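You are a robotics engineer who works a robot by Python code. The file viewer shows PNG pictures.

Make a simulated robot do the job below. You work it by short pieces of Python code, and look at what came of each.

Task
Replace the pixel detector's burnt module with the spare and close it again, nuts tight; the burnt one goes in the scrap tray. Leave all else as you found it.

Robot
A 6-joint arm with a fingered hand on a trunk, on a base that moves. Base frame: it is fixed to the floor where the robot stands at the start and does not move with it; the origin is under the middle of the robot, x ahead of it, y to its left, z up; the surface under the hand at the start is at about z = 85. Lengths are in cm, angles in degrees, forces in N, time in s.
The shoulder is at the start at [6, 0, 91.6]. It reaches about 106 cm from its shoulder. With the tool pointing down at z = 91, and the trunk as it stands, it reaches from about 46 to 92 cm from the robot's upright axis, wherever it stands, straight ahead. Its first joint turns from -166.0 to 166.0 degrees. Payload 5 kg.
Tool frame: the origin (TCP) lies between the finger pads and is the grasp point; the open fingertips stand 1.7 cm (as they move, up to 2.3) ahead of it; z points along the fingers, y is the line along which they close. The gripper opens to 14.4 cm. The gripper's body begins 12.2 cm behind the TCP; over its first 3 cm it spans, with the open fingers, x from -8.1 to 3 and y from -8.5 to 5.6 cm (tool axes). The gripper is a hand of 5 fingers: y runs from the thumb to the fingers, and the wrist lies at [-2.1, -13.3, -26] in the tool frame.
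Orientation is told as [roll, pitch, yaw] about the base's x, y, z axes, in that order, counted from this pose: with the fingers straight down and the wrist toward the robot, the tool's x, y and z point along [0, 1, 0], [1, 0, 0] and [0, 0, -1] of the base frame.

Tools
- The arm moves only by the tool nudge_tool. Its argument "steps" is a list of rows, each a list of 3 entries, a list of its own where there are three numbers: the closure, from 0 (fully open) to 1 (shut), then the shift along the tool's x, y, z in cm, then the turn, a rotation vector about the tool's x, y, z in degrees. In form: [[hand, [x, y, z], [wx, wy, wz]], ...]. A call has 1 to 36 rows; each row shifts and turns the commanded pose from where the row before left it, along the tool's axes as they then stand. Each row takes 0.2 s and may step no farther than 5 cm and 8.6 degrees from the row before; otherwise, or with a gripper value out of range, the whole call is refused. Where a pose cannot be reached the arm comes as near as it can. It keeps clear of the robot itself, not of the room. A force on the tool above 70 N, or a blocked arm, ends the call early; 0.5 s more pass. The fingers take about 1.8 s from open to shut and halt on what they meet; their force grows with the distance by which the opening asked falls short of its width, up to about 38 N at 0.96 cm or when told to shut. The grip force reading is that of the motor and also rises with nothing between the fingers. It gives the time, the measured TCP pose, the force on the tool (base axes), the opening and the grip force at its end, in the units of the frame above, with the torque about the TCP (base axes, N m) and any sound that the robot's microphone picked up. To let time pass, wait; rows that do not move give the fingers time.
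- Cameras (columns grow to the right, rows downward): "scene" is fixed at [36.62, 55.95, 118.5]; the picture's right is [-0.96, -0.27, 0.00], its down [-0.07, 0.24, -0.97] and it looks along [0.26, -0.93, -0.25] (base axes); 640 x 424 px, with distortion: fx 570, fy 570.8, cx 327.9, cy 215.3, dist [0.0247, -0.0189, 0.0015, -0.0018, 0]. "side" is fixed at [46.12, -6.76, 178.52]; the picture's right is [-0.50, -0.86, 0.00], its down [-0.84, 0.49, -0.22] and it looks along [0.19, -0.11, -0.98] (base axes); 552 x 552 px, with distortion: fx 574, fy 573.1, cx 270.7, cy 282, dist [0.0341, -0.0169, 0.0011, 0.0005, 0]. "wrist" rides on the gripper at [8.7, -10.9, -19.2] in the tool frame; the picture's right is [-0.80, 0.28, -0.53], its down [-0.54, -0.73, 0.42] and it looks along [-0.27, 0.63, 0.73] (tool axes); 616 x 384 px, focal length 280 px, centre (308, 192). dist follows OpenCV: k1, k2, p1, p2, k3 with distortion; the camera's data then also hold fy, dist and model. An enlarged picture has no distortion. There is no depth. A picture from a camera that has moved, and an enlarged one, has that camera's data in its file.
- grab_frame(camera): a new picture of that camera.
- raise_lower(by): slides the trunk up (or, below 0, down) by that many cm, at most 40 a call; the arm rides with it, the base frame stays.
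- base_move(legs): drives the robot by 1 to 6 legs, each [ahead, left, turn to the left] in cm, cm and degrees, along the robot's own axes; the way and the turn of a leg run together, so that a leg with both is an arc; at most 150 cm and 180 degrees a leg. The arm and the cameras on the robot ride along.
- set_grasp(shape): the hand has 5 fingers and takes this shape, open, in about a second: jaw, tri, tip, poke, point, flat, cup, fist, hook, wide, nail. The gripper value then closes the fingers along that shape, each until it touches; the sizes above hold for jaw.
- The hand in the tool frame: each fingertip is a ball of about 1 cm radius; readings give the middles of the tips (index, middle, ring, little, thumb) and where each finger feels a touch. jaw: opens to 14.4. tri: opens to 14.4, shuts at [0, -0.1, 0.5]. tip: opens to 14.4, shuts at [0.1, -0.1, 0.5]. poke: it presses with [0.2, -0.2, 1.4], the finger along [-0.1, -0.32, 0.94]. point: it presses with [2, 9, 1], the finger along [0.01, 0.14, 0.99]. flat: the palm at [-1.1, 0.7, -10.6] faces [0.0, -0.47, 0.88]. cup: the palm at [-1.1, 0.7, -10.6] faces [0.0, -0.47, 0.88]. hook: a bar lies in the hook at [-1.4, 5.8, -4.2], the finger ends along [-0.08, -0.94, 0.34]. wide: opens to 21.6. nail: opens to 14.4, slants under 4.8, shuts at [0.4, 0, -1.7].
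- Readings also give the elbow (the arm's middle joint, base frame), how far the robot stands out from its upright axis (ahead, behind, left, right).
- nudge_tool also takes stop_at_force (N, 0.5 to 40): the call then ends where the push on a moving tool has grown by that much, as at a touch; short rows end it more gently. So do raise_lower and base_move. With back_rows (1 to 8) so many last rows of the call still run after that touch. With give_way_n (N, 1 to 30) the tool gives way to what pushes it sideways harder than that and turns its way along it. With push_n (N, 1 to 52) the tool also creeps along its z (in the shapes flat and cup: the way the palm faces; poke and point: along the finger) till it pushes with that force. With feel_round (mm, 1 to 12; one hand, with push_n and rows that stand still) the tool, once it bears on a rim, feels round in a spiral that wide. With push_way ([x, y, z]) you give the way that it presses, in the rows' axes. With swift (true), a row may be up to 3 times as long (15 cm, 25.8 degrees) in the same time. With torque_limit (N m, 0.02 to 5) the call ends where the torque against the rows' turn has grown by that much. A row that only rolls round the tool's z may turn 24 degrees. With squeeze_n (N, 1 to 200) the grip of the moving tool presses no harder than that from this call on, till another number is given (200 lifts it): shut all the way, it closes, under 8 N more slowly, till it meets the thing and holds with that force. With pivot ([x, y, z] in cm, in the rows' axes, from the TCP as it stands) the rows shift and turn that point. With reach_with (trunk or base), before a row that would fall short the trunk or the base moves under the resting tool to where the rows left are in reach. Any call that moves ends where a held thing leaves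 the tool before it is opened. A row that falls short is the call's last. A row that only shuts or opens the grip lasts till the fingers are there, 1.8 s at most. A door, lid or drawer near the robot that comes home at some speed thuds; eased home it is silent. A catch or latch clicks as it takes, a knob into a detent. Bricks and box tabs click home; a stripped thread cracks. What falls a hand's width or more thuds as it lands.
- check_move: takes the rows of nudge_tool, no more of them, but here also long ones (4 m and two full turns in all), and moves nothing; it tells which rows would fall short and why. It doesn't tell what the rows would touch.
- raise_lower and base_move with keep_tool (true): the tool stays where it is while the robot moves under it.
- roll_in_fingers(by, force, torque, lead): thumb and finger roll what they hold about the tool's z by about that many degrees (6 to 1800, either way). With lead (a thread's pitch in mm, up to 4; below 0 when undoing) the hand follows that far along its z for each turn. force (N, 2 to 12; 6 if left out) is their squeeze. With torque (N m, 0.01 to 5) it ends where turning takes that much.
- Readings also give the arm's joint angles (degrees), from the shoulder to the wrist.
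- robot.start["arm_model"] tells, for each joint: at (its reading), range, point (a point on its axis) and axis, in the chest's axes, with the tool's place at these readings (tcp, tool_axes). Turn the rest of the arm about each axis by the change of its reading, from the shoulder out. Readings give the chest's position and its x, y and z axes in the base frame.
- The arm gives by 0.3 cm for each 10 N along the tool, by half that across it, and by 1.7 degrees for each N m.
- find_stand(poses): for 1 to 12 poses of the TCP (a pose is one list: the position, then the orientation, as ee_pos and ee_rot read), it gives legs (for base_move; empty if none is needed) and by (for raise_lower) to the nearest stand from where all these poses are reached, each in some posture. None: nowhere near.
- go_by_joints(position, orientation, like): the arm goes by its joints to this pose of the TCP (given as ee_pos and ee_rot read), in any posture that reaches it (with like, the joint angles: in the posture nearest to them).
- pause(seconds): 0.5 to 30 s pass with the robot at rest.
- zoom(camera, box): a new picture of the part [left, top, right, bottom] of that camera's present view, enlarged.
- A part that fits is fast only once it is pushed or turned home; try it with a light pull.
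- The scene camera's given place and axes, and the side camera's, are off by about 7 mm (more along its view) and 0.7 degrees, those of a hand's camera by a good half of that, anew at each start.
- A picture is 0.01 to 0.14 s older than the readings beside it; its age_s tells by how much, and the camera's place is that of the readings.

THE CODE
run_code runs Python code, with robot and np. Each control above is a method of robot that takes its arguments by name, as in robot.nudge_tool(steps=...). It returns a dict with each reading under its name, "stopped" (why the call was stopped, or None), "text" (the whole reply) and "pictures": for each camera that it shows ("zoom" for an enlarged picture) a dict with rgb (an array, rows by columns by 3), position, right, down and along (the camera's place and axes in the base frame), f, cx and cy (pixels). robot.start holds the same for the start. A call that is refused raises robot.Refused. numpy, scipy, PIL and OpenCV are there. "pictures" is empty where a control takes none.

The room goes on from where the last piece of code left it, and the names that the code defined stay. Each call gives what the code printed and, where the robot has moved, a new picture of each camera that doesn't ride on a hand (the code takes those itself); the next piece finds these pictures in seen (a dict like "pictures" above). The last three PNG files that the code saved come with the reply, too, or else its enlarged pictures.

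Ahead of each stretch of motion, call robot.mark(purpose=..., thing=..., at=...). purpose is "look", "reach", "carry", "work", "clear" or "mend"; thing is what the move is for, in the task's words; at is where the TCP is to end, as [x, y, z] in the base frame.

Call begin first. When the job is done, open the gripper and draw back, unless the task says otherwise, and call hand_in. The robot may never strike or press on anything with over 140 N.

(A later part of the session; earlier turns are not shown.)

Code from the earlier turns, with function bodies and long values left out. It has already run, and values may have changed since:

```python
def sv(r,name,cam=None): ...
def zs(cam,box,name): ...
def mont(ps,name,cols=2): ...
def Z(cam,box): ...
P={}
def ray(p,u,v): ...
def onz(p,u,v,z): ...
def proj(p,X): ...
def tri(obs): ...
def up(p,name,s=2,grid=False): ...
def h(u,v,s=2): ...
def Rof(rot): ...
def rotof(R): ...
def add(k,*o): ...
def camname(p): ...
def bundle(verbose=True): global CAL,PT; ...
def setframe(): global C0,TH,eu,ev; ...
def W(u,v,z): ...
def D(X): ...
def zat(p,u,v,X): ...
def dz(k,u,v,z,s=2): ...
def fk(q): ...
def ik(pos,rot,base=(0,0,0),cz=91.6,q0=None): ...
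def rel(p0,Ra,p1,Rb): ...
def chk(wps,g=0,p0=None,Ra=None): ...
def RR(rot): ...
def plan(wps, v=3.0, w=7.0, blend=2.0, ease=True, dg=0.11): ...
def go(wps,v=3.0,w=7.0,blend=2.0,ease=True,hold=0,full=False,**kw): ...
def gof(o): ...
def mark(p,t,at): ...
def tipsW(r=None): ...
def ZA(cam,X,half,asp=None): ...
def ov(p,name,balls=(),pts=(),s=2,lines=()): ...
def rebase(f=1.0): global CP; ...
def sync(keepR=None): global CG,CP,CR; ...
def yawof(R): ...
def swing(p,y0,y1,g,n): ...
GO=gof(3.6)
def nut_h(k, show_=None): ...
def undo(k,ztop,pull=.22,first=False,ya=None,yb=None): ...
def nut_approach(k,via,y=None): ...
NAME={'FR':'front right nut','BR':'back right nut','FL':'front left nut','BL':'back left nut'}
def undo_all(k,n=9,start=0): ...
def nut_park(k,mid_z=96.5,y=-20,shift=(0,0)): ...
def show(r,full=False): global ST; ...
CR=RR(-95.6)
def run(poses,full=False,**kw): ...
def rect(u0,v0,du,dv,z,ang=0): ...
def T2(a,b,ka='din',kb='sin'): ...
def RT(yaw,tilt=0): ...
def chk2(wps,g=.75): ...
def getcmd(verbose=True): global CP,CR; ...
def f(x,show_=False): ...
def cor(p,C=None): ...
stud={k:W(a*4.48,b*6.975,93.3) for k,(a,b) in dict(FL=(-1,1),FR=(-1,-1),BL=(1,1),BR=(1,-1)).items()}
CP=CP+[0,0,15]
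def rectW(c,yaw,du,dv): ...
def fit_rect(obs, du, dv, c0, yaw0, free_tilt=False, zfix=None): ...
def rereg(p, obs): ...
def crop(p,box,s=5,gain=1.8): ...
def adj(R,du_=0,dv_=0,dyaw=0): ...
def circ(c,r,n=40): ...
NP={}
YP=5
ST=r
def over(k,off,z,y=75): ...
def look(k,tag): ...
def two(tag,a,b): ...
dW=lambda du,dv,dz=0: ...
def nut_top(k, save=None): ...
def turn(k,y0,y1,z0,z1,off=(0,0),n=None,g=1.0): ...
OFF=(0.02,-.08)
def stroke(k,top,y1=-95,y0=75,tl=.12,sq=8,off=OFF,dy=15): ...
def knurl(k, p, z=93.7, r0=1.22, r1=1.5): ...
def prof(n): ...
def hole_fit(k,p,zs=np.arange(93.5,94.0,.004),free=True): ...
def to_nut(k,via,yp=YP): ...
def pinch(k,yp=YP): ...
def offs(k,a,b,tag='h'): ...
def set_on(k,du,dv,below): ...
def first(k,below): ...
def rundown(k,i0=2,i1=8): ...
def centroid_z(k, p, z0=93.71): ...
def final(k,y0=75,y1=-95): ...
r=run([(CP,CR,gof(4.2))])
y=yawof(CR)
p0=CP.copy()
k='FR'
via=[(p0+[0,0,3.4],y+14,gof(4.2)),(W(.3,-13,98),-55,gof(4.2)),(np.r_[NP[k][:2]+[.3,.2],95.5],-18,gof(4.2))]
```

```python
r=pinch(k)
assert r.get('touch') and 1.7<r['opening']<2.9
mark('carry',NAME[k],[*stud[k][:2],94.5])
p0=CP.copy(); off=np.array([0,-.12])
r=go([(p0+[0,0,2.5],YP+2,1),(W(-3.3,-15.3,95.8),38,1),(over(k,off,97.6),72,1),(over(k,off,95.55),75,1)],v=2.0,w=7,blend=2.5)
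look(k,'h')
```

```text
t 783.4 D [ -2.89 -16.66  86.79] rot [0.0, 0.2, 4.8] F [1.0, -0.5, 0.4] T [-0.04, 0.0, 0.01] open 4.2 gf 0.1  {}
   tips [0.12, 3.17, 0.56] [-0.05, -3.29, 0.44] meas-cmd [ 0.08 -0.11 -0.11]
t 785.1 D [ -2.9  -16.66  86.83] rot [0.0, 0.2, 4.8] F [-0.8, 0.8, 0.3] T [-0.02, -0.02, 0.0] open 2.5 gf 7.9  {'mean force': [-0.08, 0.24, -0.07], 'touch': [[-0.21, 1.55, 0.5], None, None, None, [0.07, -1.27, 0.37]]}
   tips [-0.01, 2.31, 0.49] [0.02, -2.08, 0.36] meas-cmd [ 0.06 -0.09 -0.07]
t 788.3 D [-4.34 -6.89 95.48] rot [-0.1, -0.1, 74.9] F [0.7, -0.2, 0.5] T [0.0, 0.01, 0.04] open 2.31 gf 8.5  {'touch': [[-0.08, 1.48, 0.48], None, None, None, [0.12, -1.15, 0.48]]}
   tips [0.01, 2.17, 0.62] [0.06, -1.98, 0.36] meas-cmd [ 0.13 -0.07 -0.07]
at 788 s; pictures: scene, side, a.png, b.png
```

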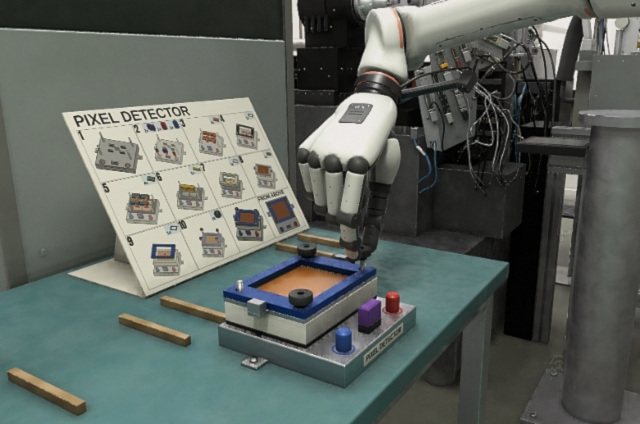

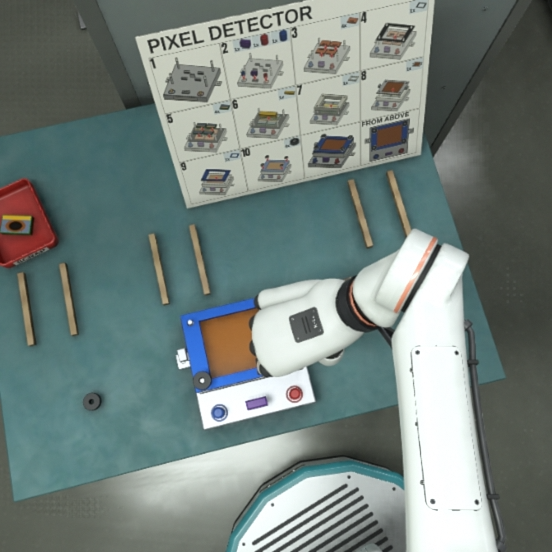

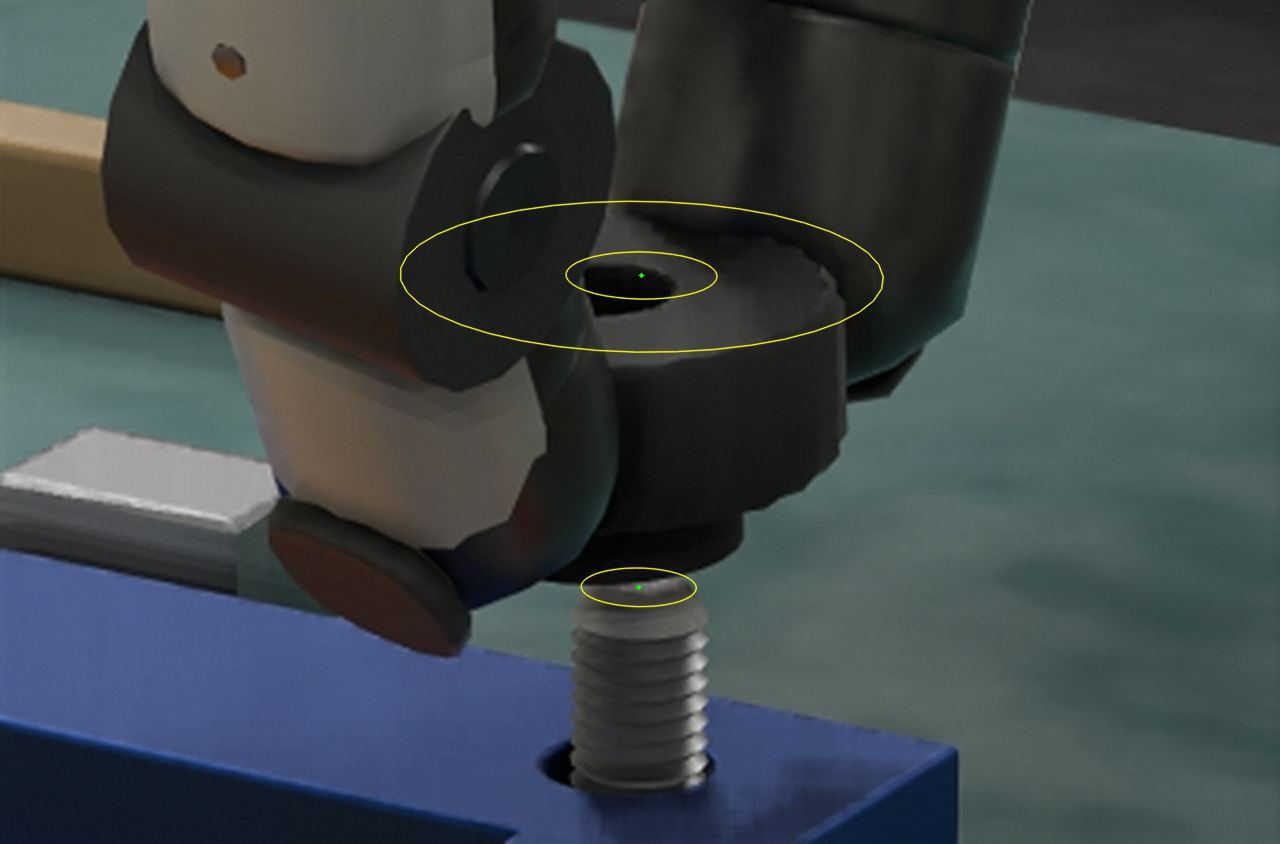

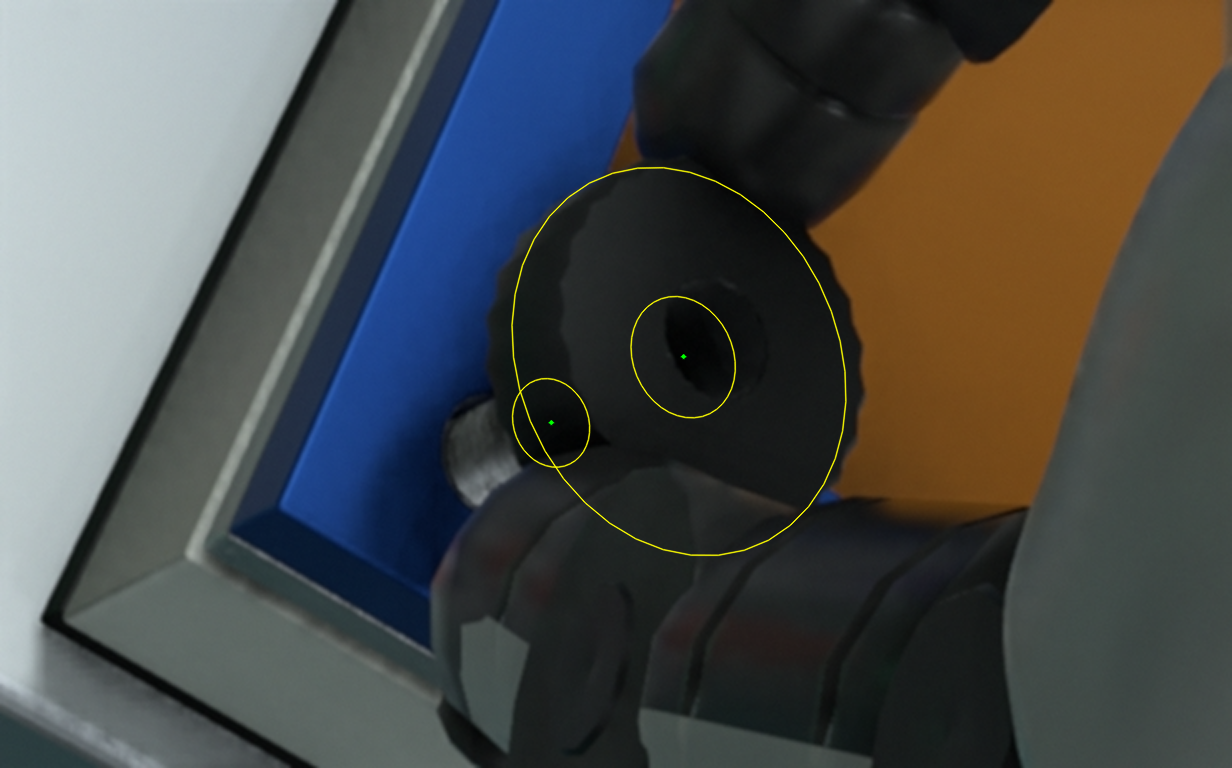

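```python
d,X=offs(k,(601,289),(716,339))
P['stS2']=P['stS']
print('corner by wrist',D(onz(cor(P['hw']),*h(280,508,2),92.22)))
print('corner by scene',D(onz(cor(P['hc']),*h(957,748,2),92.22)))
```

```text
hole [0.16 0.25 1.86] 95.16025777479918 [0.04, 0.04] below TCP 0.3197422252008266
corner by wrist [-5.8  -8.16 92.22]
corner by scene [-5.92 -8.18 92.22]
at 788 s; pictures: none, as the robot has not moved
```

```python
def first(k,below,prior=(0,-.14)):
    o=RR(75).T@np.r_[stud[k][:2]-CP[:2],0]; o=np.clip(o[:2],-.25,.25); o=(o+np.array(prior))/2; print('pivot',o)
    mark('work',NAME[k],[*stud[k][:2],94.14])
    z=94.2+below-.07
    r=run(turn(k,75,-95,z,z-.07,off=o),squeeze_n=8,torque_limit=.12); t=nut_top(k,'b.png'); print(1,t,r['stopped']); return t[0]
p=CP+dW(-.15,-.22)
r=go([(np.r_[p[:2],95.4],75,1),(np.r_[p[:2],94.42],75,1)],v=.2,ease=False,blend=.05,stop_at_force=3)
t=nut_top(k,'a.png'); print(CP,t,r['stopped'])
if abs(t[0]-94.21)<.08 and ST['ee_pos'][2]<94.75: t=first(k,.32,prior=(-.05,.1))
else: look(k,'h')
```

```text
t 790.0 D [-4.55 -6.98 94.46] rot [0.0, -0.1, 74.7] F [-0.8, -1.9, 0.9] T [0.0, 0.05, 0.01] open 2.42 gf 7.6  {'touch': [[0.03, 1.28, 0.5], None, None, None, [0.1, -1.31, 0.44]]}
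   tips [0.14, 2.16, 0.48] [-0.02, -2.14, 0.34] meas-cmd [0.12 0.07 0.04]
[ 51.79 -13.32  94.42] (np.float64(94.25), 0.24) None
pivot [-0.11  0.11]
t 793.3 D [-4.35 -6.74 94.5 ] rot [0.5, -0.2, -94.8] F [-2.4, -1.9, 1.6] T [-0.03, 0.02, 0.05] open 2.43 gf 7.9  {'touch': [[0.12, 1.46, 0.49], None, None, None, [0.19, -1.06, 0.35]]}
   tips [0.08, 2.22, 0.46] [0.16, -1.98, 0.35] meas-cmd [0.07 0.09 0.12]
1 (np.float64(94.16), 0.18) None
at 793 s; pictures: scene, side, a.png, b.png
```

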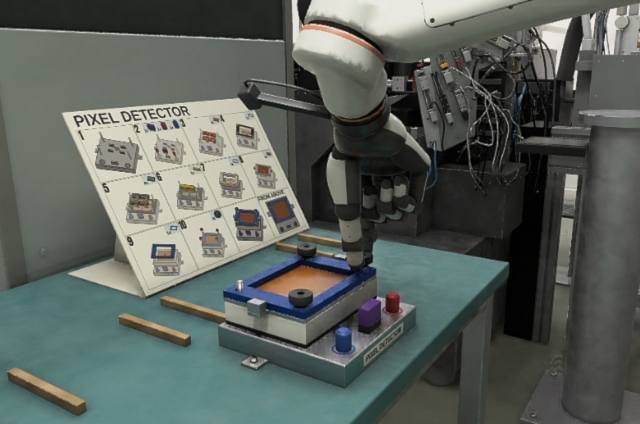

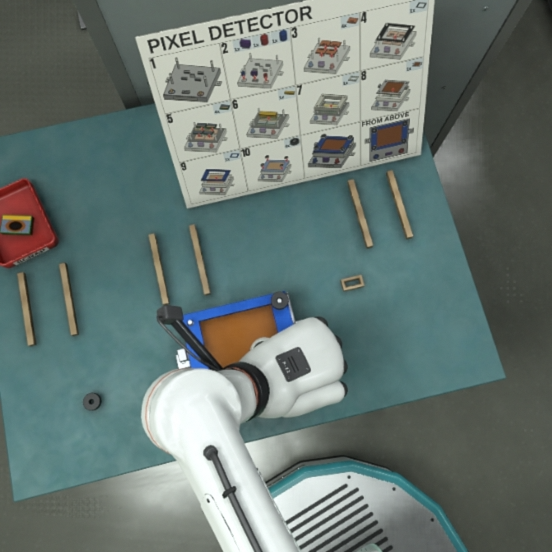

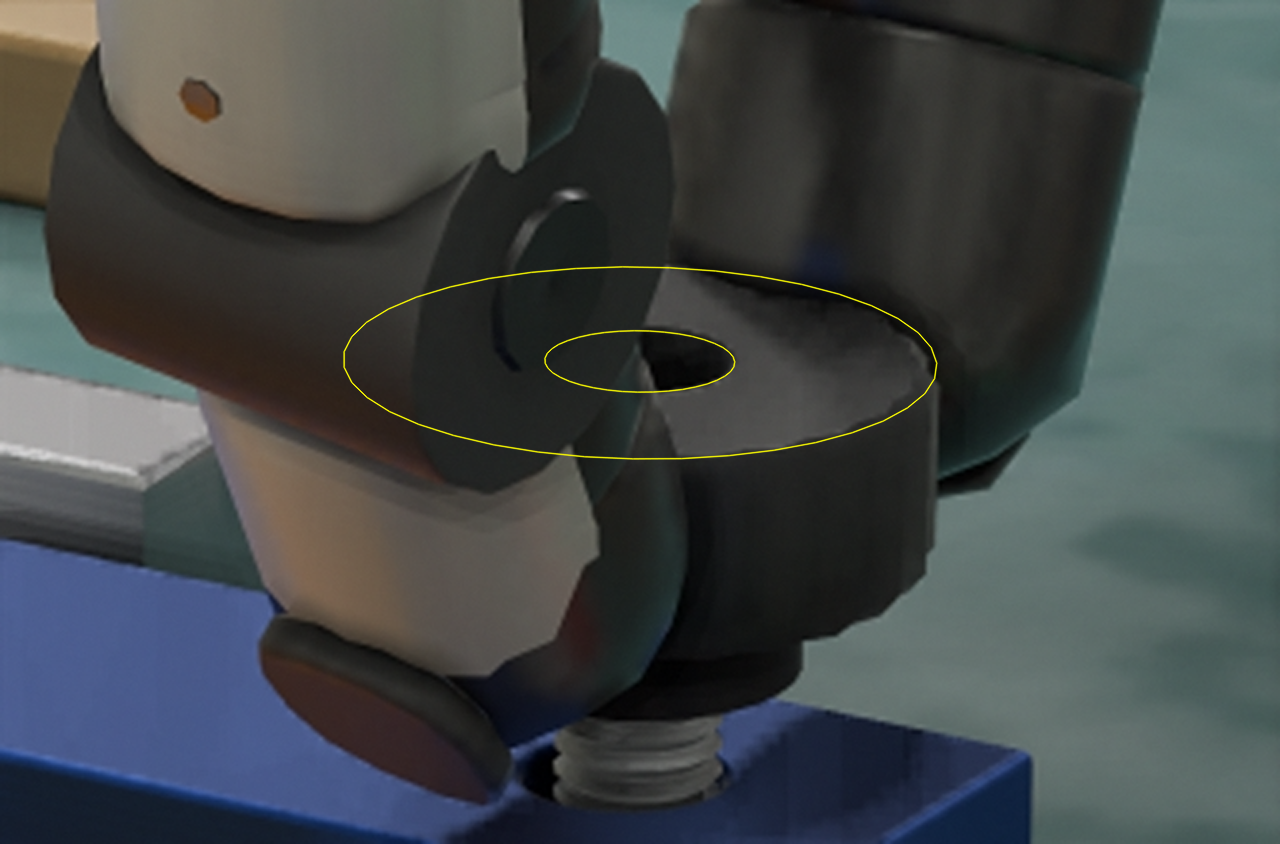

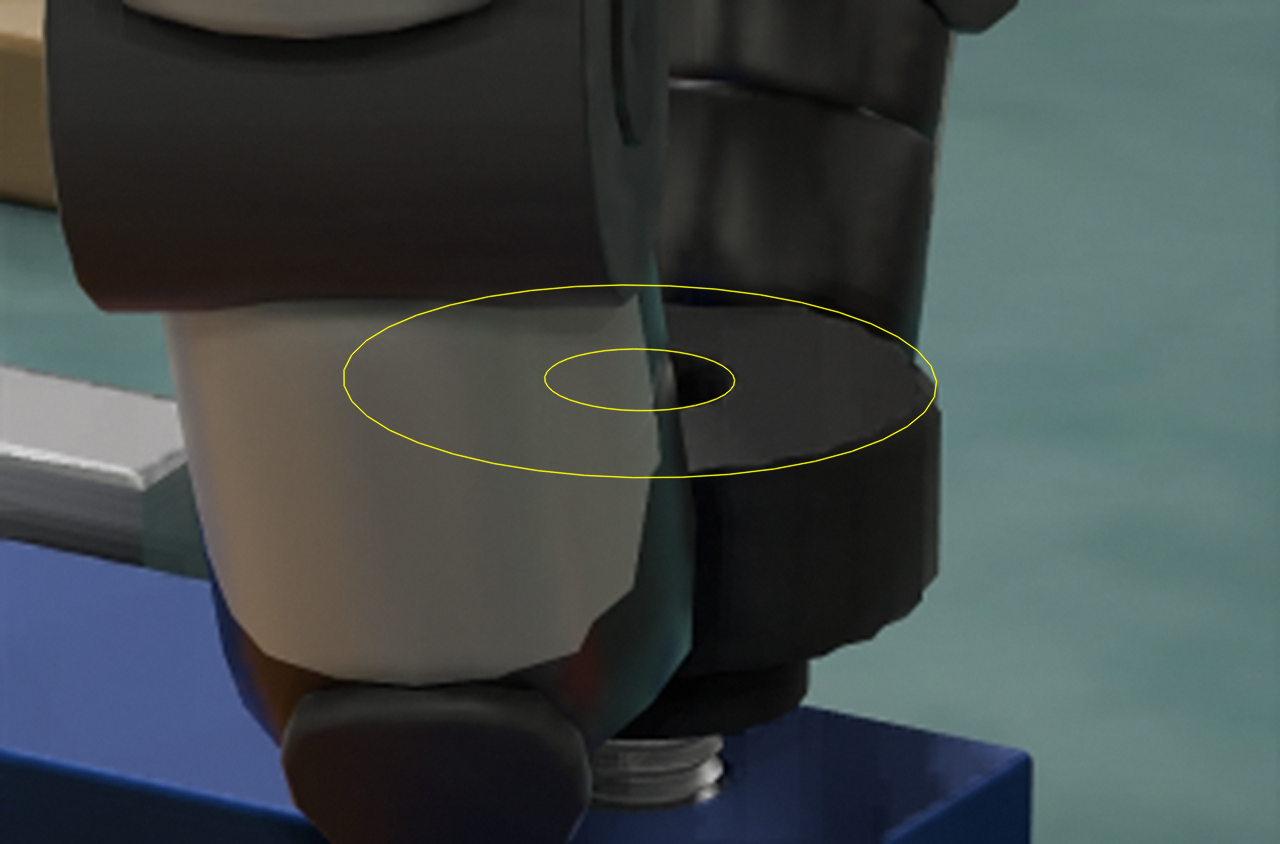

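```python
ok=rundown(k)
def final(k,y0=75,y1=-124):
    yc=yawof(CR); nb=max(4,int(np.ceil(abs(yc-y0)/21+1.6)))
    ps=[(CP,CR,GO)]+turn(k,yc,y0,CP[2],94.15,OFF,nb,GO); ps+=[(ps[-1][0],ps[-1][1],1.0)]
    ys=list(y0-np.cumsum([6,12,15,15,15,15,15,14,12,10,9,8])); ys+=list(np.linspace(ys[-1],y1,10)[1:])
    ps+=[(over(k,np.array(OFF),94.14,y),RR(y),1.0) for y in ys]
    r=run(ps[:36],squeeze_n=16,torque_limit=.16)
    print('yaw',yawof(CR),r['torque'],r['stopped'],r.get('sound')); return r
c=chk2([(CP,-110),(CP,-124),(CP,-135)]); print(c)
if ok and 'every row' in c:
    r=final(k); print(nut_top(k,'a.png')); print(r['text'][:700])
```

```text
t 801.4 D [-4.55 -6.92 94.39] rot [0.2, 0.0, -94.9] F [-1.8, 0.4, -0.9] T [-0.03, 0.0, -0.01] open 2.31 gf 8.3  {'touch': [[-0.14, 1.29, 0.49], None, None, None, [0.2, -1.3, 0.43]]}
   tips [0.02, 2.07, 0.49] [0.07, -2.22, 0.32] meas-cmd [-0.02  0.15  0.04]
2 expected 94.08 (np.float64(93.855), -0.02) None
t 810.2 D [-4.68 -7.05 94.32] rot [-0.2, 0.0, -94.9] F [0.4, -0.1, 0.9] T [-0.02, -0.01, 0.01] open 2.22 gf 7.6  {'touch': [[0.09, 1.45, 0.63], None, None, None, [0.02, -1.29, 0.44]]}
   tips [0.01, 2.13, 0.66] [0.05, -2.37, 0.4] meas-cmd [-0.18  0.06  0.03]
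3 expected 94.02 (np.float64(93.765), -0.01) None
t 818.8 D [-4.43 -7.1  94.07] rot [0.1, -0.2, -94.9] F [0.1, -0.2, -0.5] T [-0.04, 0.0, 0.05] open 2.28 gf 8.7  {'touch': [[0.19, 1.19, 0.56], None, None, None, [0.01, -1.42, 0.42]]}
   tips [0.15, 2.06, 0.62] [-0.01, -2.25, 0.47] meas-cmd [ 0.04 -0.06 -0.16]
4 expected 93.96 (np.float64(94.43), -0.02) None
t 826.9 D [-4.44 -7.05 94.33] rot [0.3, -0.1, -95.1] F [-0.5, 0.5, 0.1] T [0.02, 0.03, 0.01] open 1.99 gf 8.1  {'touch': [[-0.04, 1.15, 0.57], None, None, None, [0.11, -1.4, 0.41]]}
   tips [0.15, 2.06, 0.62] [-0.01, -2.25, 0.47] meas-cmd [ 0.05 -0.01  0.16]
5 expected 93.91 (np.float64(94.595), -0.04) None
t 835.2 D [-4.49 -7.05 94.3 ] rot [0.1, 0.0, -94.8] F [0.2, -0.2, -0.6] T [0.01, -0.01, 0.06] open 2.16 gf 8.4  {'touch': [[-0.09, 1.29, 0.63], None, None, None, [0.31, -1.5, 0.42]]}
   tips [0.15, 2.06, 0.62] [-0.01, -2.25, 0.47] meas-cmd [-0.    0.01  0.16]
6 expected 93.85 (np.float64(94.52), -0.03) None
t 843.6 D [-4.58 -7.   94.36] rot [0.5, -0.3, -95.2] F [-1.5, 3.0, 0.6] T [0.01, -0.01, 0.03] open 2.21 gf 8.0  {'touch': [[0.16, 1.32, 0.5], None, None, None, [-0.2, -1.3, 0.51]]}
   tips [0.07, 2.03, 0.56] [-0.1, -2.26, 0.4] meas-cmd [-0.07  0.08  0.22]
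7 expected 93.79 (np.float64(94.58), -0.02) None
t 851.8 D [-4.61 -7.02 94.4 ] rot [0.1, -0.1, -95.2] F [3.5, -1.3, 0.4] T [0.02, 0.01, 0.02] open 2.07 gf 8.2  {'touch': [[-0.01, 1.27, 0.61], None, None, None, [0.15, -1.31, 0.69]]}
   tips [0.11, 1.96, 0.6] [0.06, -2.16, 0.5] meas-cmd [-0.11  0.07  0.26]
8 expected 93.73 (np.float64(93.5), -0.03) None
every row is in reach
   (commanded pose taken from the reading)
t 861.9 D [-4.48 -7.13 94.12] rot [0.1, 0.3, -114.1] F [1.2, 0.4, -0.3] T [0.09, -0.06, 0.22] open 2.08 gf 16.0 STOP stopped in row 32: the torque grew by the amount asked; the commanded  {'touch': [[-0.18, 1.25, 0.65], None, None, None, [0.11, -1.43, 0.58]]}
   tips [0.03, 1.94, 0.59] [-0.11, -2.25, 0.35] meas-cmd [0. 0. 0.]
yaw -114.22980883304592 [0.09, -0.06, 0.22] stopped in row 32: the torque grew by the amount asked; the commanded pose is now the measured one None
(np.float64(93.685), 0.4)
clock: 861.9
ee_pos: [51.95, -13.4, 94.12]
ee_rot: [0.1, 0.3, -114.1]
force: [1.2, 0.4, -0.3]
torque: [0.09, -0.06, 0.22]
opening: 2.08
grip_force: 16.0
shape: tip
fingertips: [[0.03, 1.94, 0.59], [-1.2, -0.25, -8.37], [-3.51, -0.6, -9.3], [-5.24, -0.67, -9.96], [-0.11, -2.25, 0.35]]
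touch: [[-0.18, 1.25, 0.65], -, -, -, [0.11, -1.43, 0.58]]
joint angles: [0.4, 7.6, 0.0, 96.0, -70.3, 112.9, 79.9]
elbow: [14.24, 0.21, 125.84]
joints allow a turn about the tool's z of: [60.0, -210.0]
trunk travel left (down, up): [-32.5, 26.5]
robot x, y, heading: [-0.08, 0.29, -0.1]
stands out: [67.0, 31.9, 31.9, 31.9]
chest position: [0.08, 0.06, 91.5]
chest axes: [[1.0, -0.0028, -0.001], [0.0028, 1.0, -0.00
at 862 s; pictures: scene, side, a.png
```

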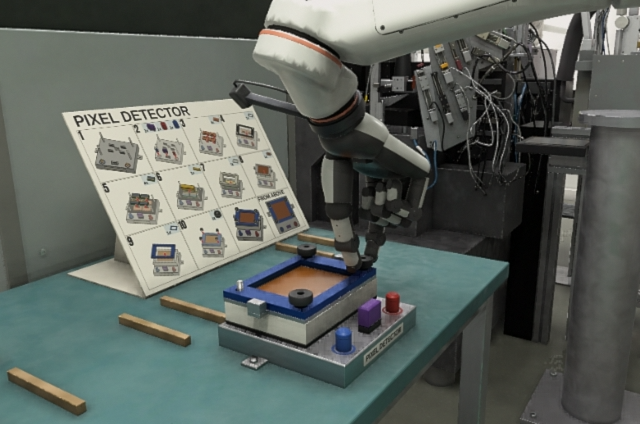

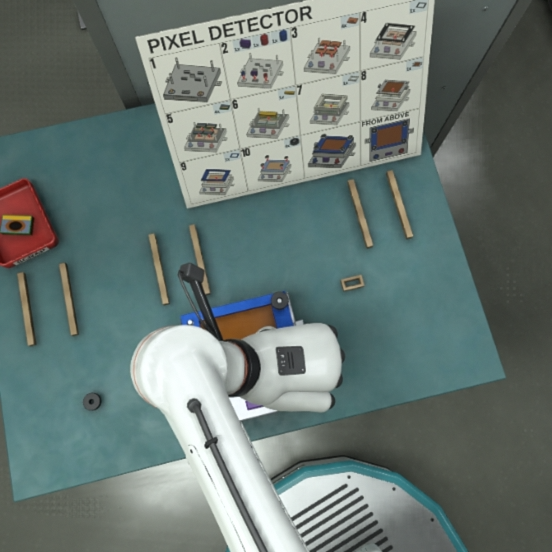

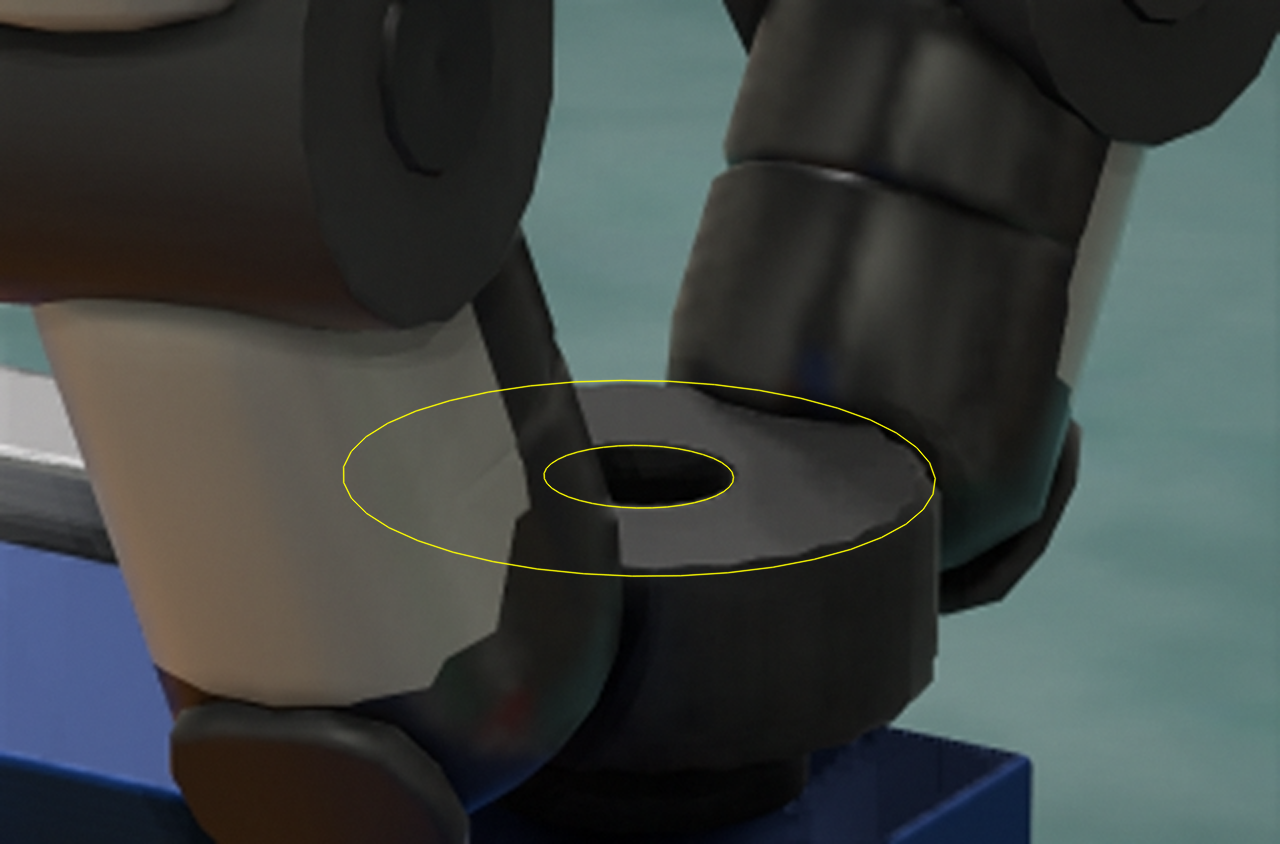

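```python
mark('clear',NAME[k],[*stud[k][:2],97])
r=run([(CP,CR,gof(4.2))])
y=yawof(CR); p0=CP.copy(); k='BL'
via=[(p0+[0,0,3.8],y+8,gof(4.2)),(W(-3.5,13,98.2),-45,gof(4.2)),(np.r_[NP[k][:2]+[-.5,-1.5],95.5],-12,gof(4.2))]
print(chk2([(a,b) for a,b,c in via]))
to_nut(k,via)
```

```text
t 863.6 D [-4.51 -7.14 94.13] rot [0.1, 0.2, -114.3] F [0.0, -0.7, 0.6] T [-0.01, 0.0, -0.01] open 4.16 gf 0.1  {'mean force': [0.56, 0.01, 0.03]}
   tips [-0.02, 3.19, 0.66] [0.03, -3.09, 0.41] meas-cmd [-0.09 -0.07  0.04]
every row is in reach
t 867.8 D [-2.88 25.33 88.09] rot [-0.3, 0.0, 5.0] F [0.9, 0.0, -1.0] T [0.0, -0.01, -0.02] open 4.17 gf 0.1  {}
   tips [-0.02, 3.19, 0.66] [0.03, -3.09, 0.41] meas-cmd [ 0.08 -0.03  0.09]
at 868 s; pictures: scene, side, a.png, b.png
```

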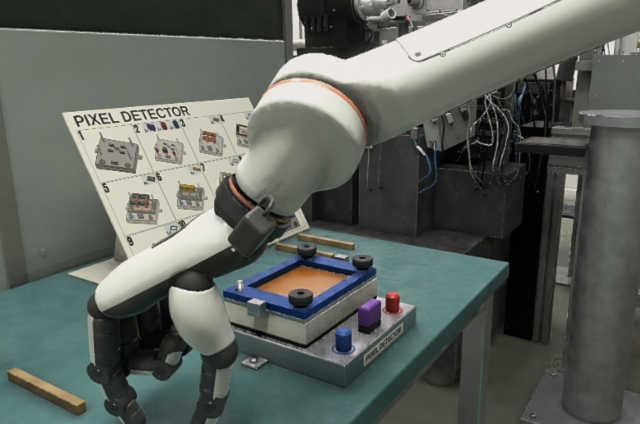

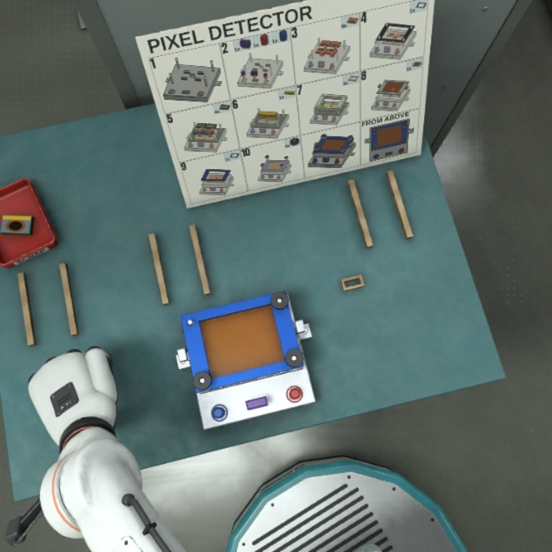

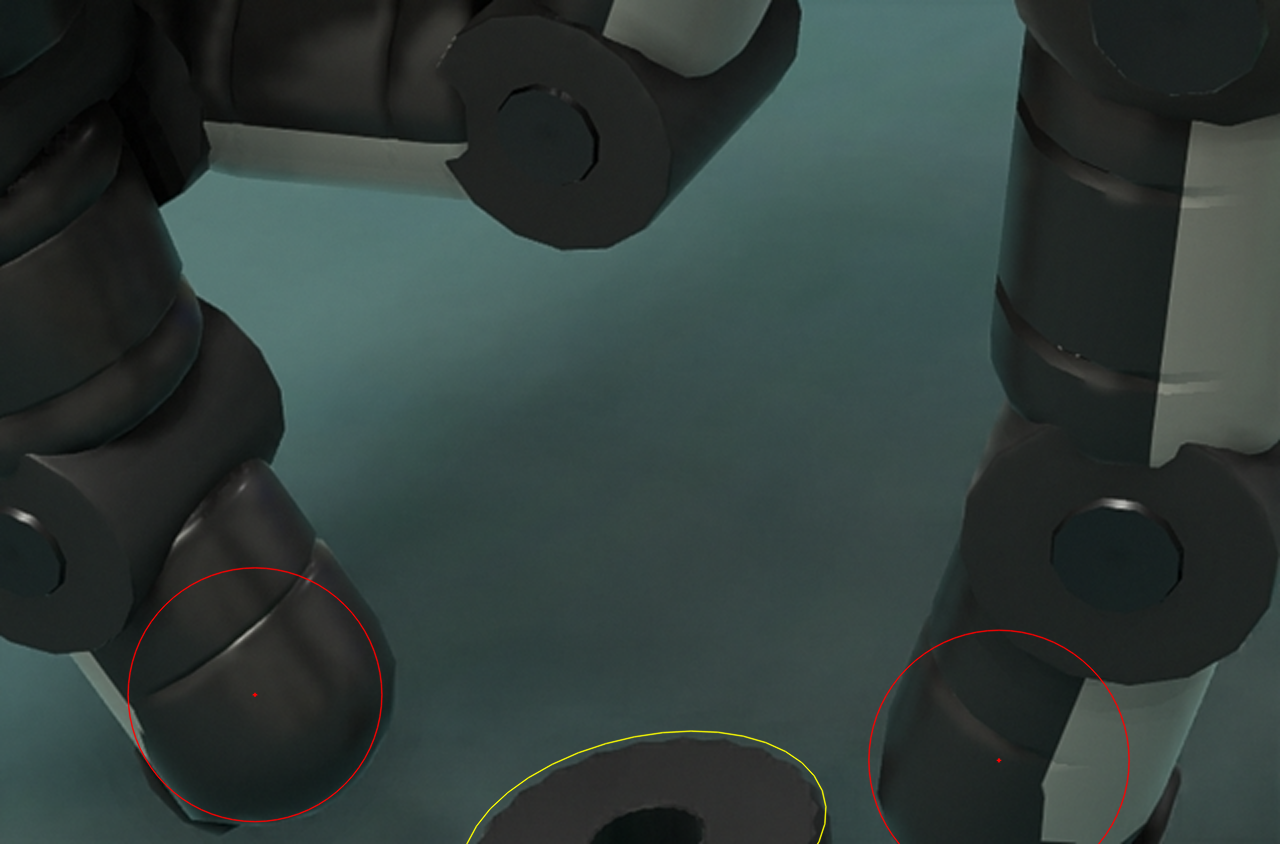

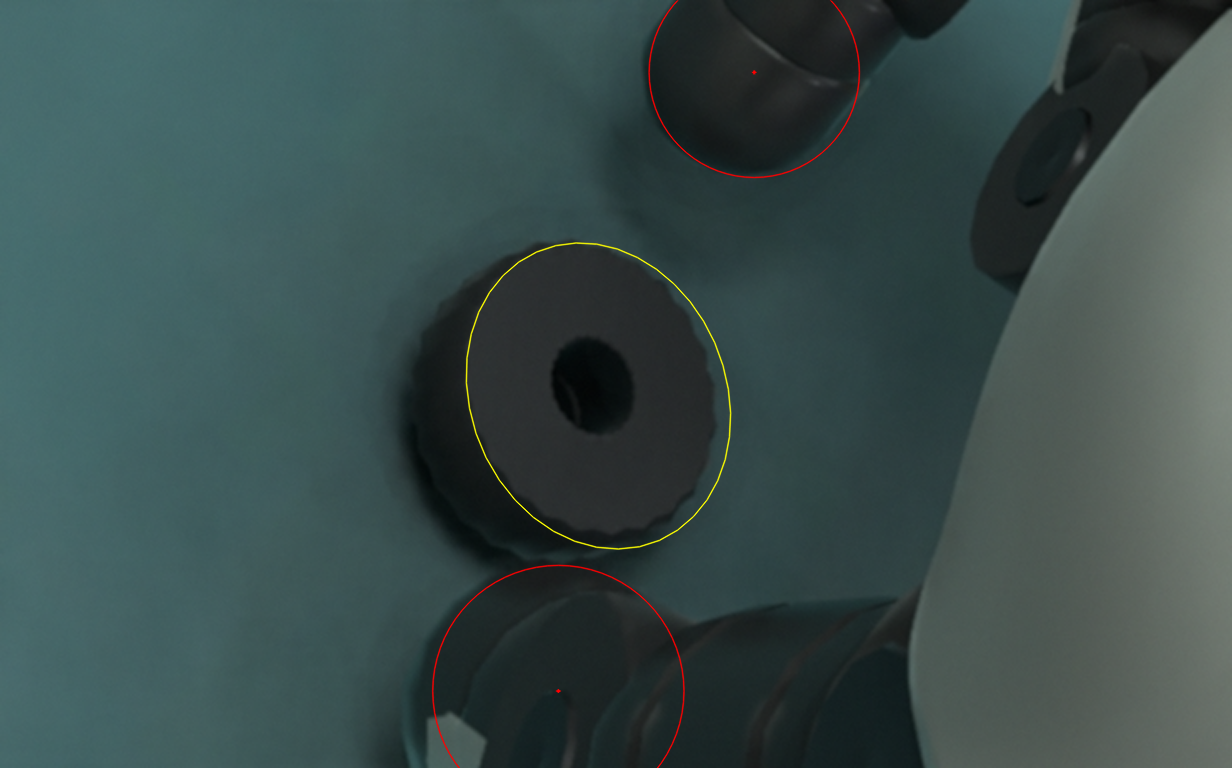

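```python
r=pinch(k)
assert r.get('touch') and 1.7<r['opening']<2.9
mark('carry',NAME[k],[*stud[k][:2],94.5])
p0=CP.copy(); off=np.array([0,-.05])
r=go([(p0+[0,0,2.5],YP+2,1),(W(-.5,19,95.5),35,1),(over(k,off,97.6),72,1),(over(k,off,95.55),75,1)],v=2.0,w=7,blend=2.5)
look(k,'h')
```

```text
t 868.8 D [-2.9  25.34 86.93] rot [-0.2, 0.0, 4.9] F [-0.4, 0.3, -0.4] T [0.02, -0.01, 0.04] open 4.17 gf 0.1  {}
   tips [-0.02, 3.19, 0.66] [0.03, -3.09, 0.41] meas-cmd [ 0.06 -0.01  0.03]
t 870.5 D [-2.9  25.33 86.95] rot [-0.2, -0.1, 5.0] F [-0.5, 0.1, 0.0] T [-0.03, -0.02, -0.01] open 2.34 gf 7.8  {'mean force': [-0.02, -0.05, 0.42], 'touch': [[0.04, 1.19, 0.56], None, None, None, [0.12, -1.6, 0.53]]}
   tips [0.16, 1.89, 0.56] [-0.04, -2.53, 0.42] meas-cmd [ 0.06 -0.01  0.04]
t 874.1 D [ 4.49  6.97 95.61] rot [0.4, -0.3, 75.0] F [0.3, 1.1, -0.4] T [0.02, 0.02, -0.02] open 2.19 gf 8.4  {'touch': [[0.01, 1.2, 0.58], None, None, None, [0.21, -1.64, 0.63]]}
   tips [0.16, 1.89, 0.56] [0.03, -2.49, 0.37] meas-cmd [-0.01 -0.05  0.06]
at 874 s; pictures: scene, side, a.png, b.png
```

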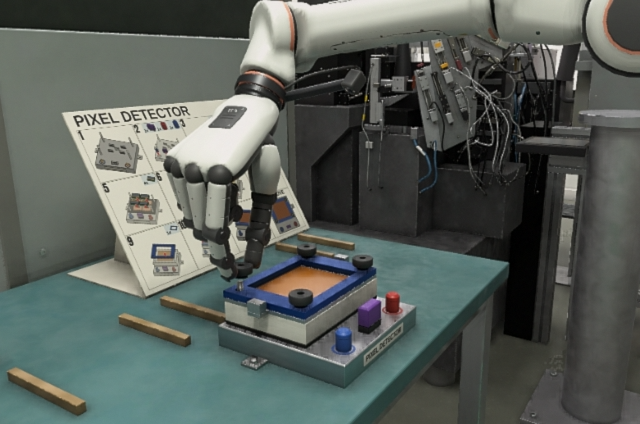

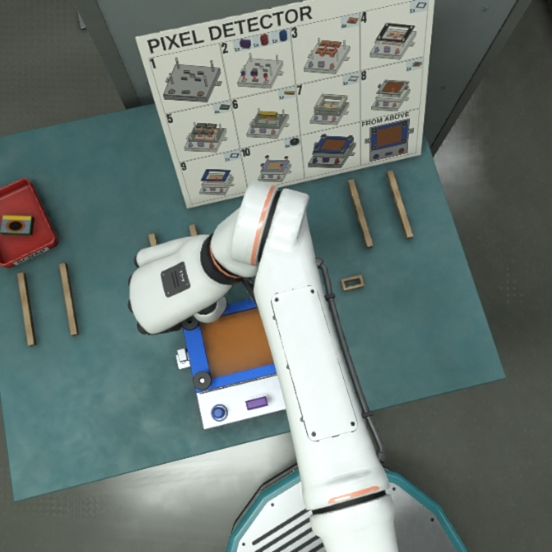

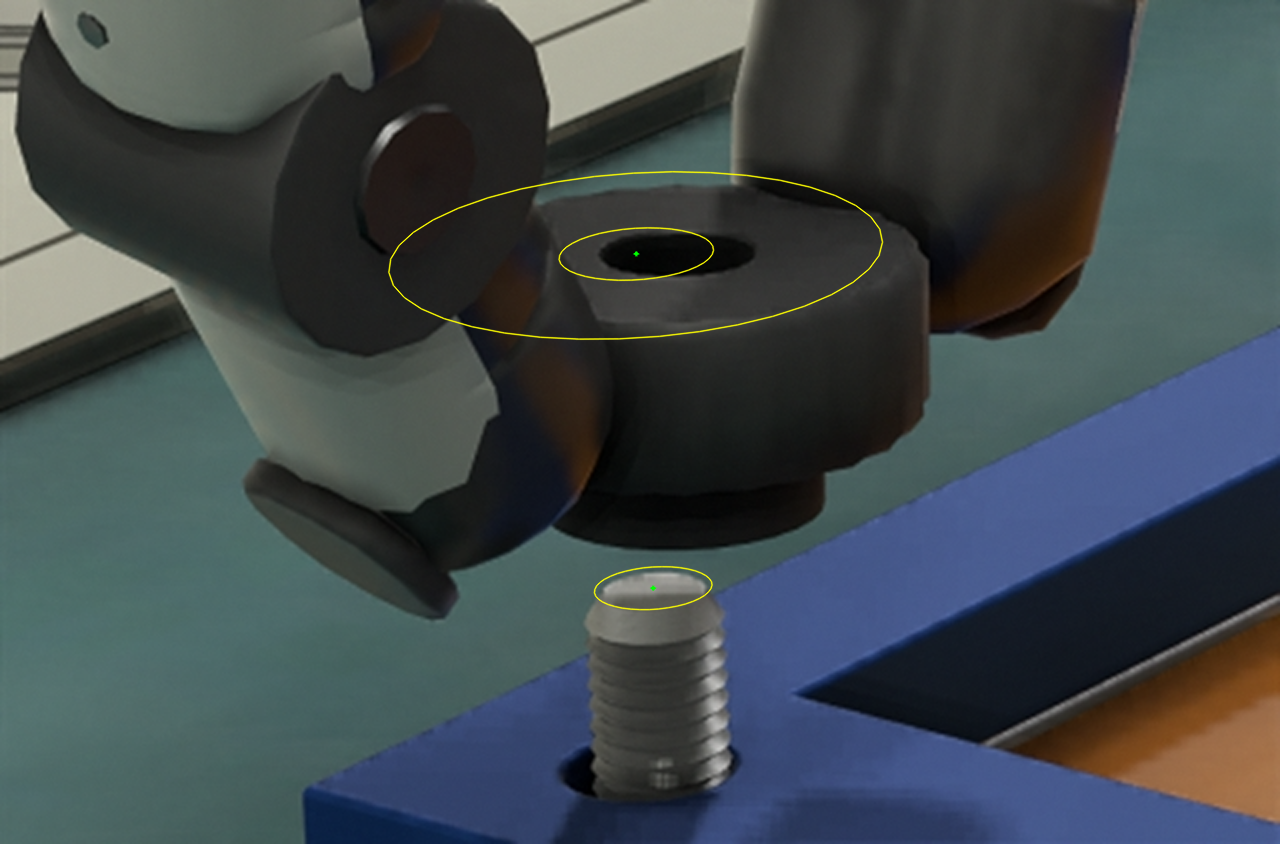

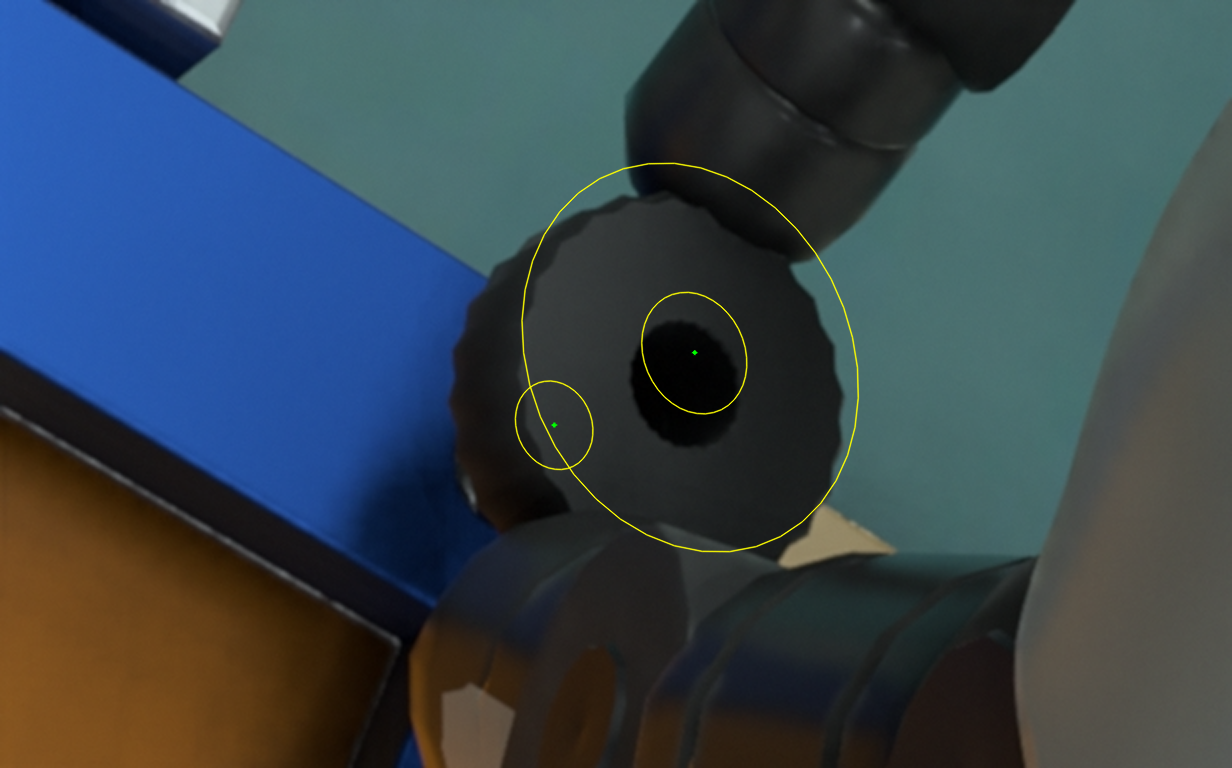

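```python
d,X=offs(k,(677,254),(685,383))
assert np.linalg.norm(d[:2])<.45
below=CP[2]+.03-X[2]
o=RR(75).T@np.r_[X[:2]-CP[:2],0]; print('in hand',o,below)
p=CP+dW(-d[0],-d[1])
r=go([(np.r_[p[:2],95.4],75,1),(np.r_[p[:2],94.1+below],75,1)],v=.2,ease=False,blend=.05,stop_at_force=3)
t=nut_top(k,'a.png'); print(CP,t,r['stopped'])
if abs(t[0]-94.21)<.08 and ST['ee_pos'][2]<94.75: t=first(k,below,prior=(0.06,-.28))
else: look(k,'h')
```

```text
hole [-0.02 -0.25  1.96] 95.26122515789895 [0.05, 0.05] below TCP 0.3487748421010508
in hand [ 0.02 -0.3   0.  ] 0.3252902003703184
   (commanded pose taken from the reading)
t 876.4 D [ 4.53  7.23 94.67] rot [0.4, 0.1, 74.9] F [0.0, -1.6, 1.0] T [-0.04, 0.05, 0.02] open 2.07 gf 7.9 STOP stopped in row 7: the force on the tool changed by as much as was aske {'touch': [[-0.07, 1.17, 0.6], None, None, None, [0.19, -1.62, 0.48]]}
   tips [0.04, 1.94, 0.57] [-0.01, -2.43, 0.42] meas-cmd [0. 0. 0.]
[64.68 -2.19 94.53] (np.float64(94.2), 0.59) stopped in row 7: the force on the tool changed by as much as was asked; the commanded pose now lies on the row's line, as far along as the tool got
pivot [ 0.03 -0.27]
t 879.7 D [ 4.42  6.83 94.48] rot [0.2, 0.0, -94.8] F [1.8, 2.7, 2.3] T [0.05, -0.04, 0.0] open 2.04 gf 7.6  {'touch': [[-0.11, 1.21, 0.61], None, None, None, [0.29, -1.57, 0.54]]}
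   tips [0.15, 1.81, 0.59] [0.02, -2.35, 0.45] meas-cmd [-0.04  0.14  0.09]
1 (np.float64(94.15), 0.47) None
at 880 s; pictures: scene, side, a.png, b.png
```

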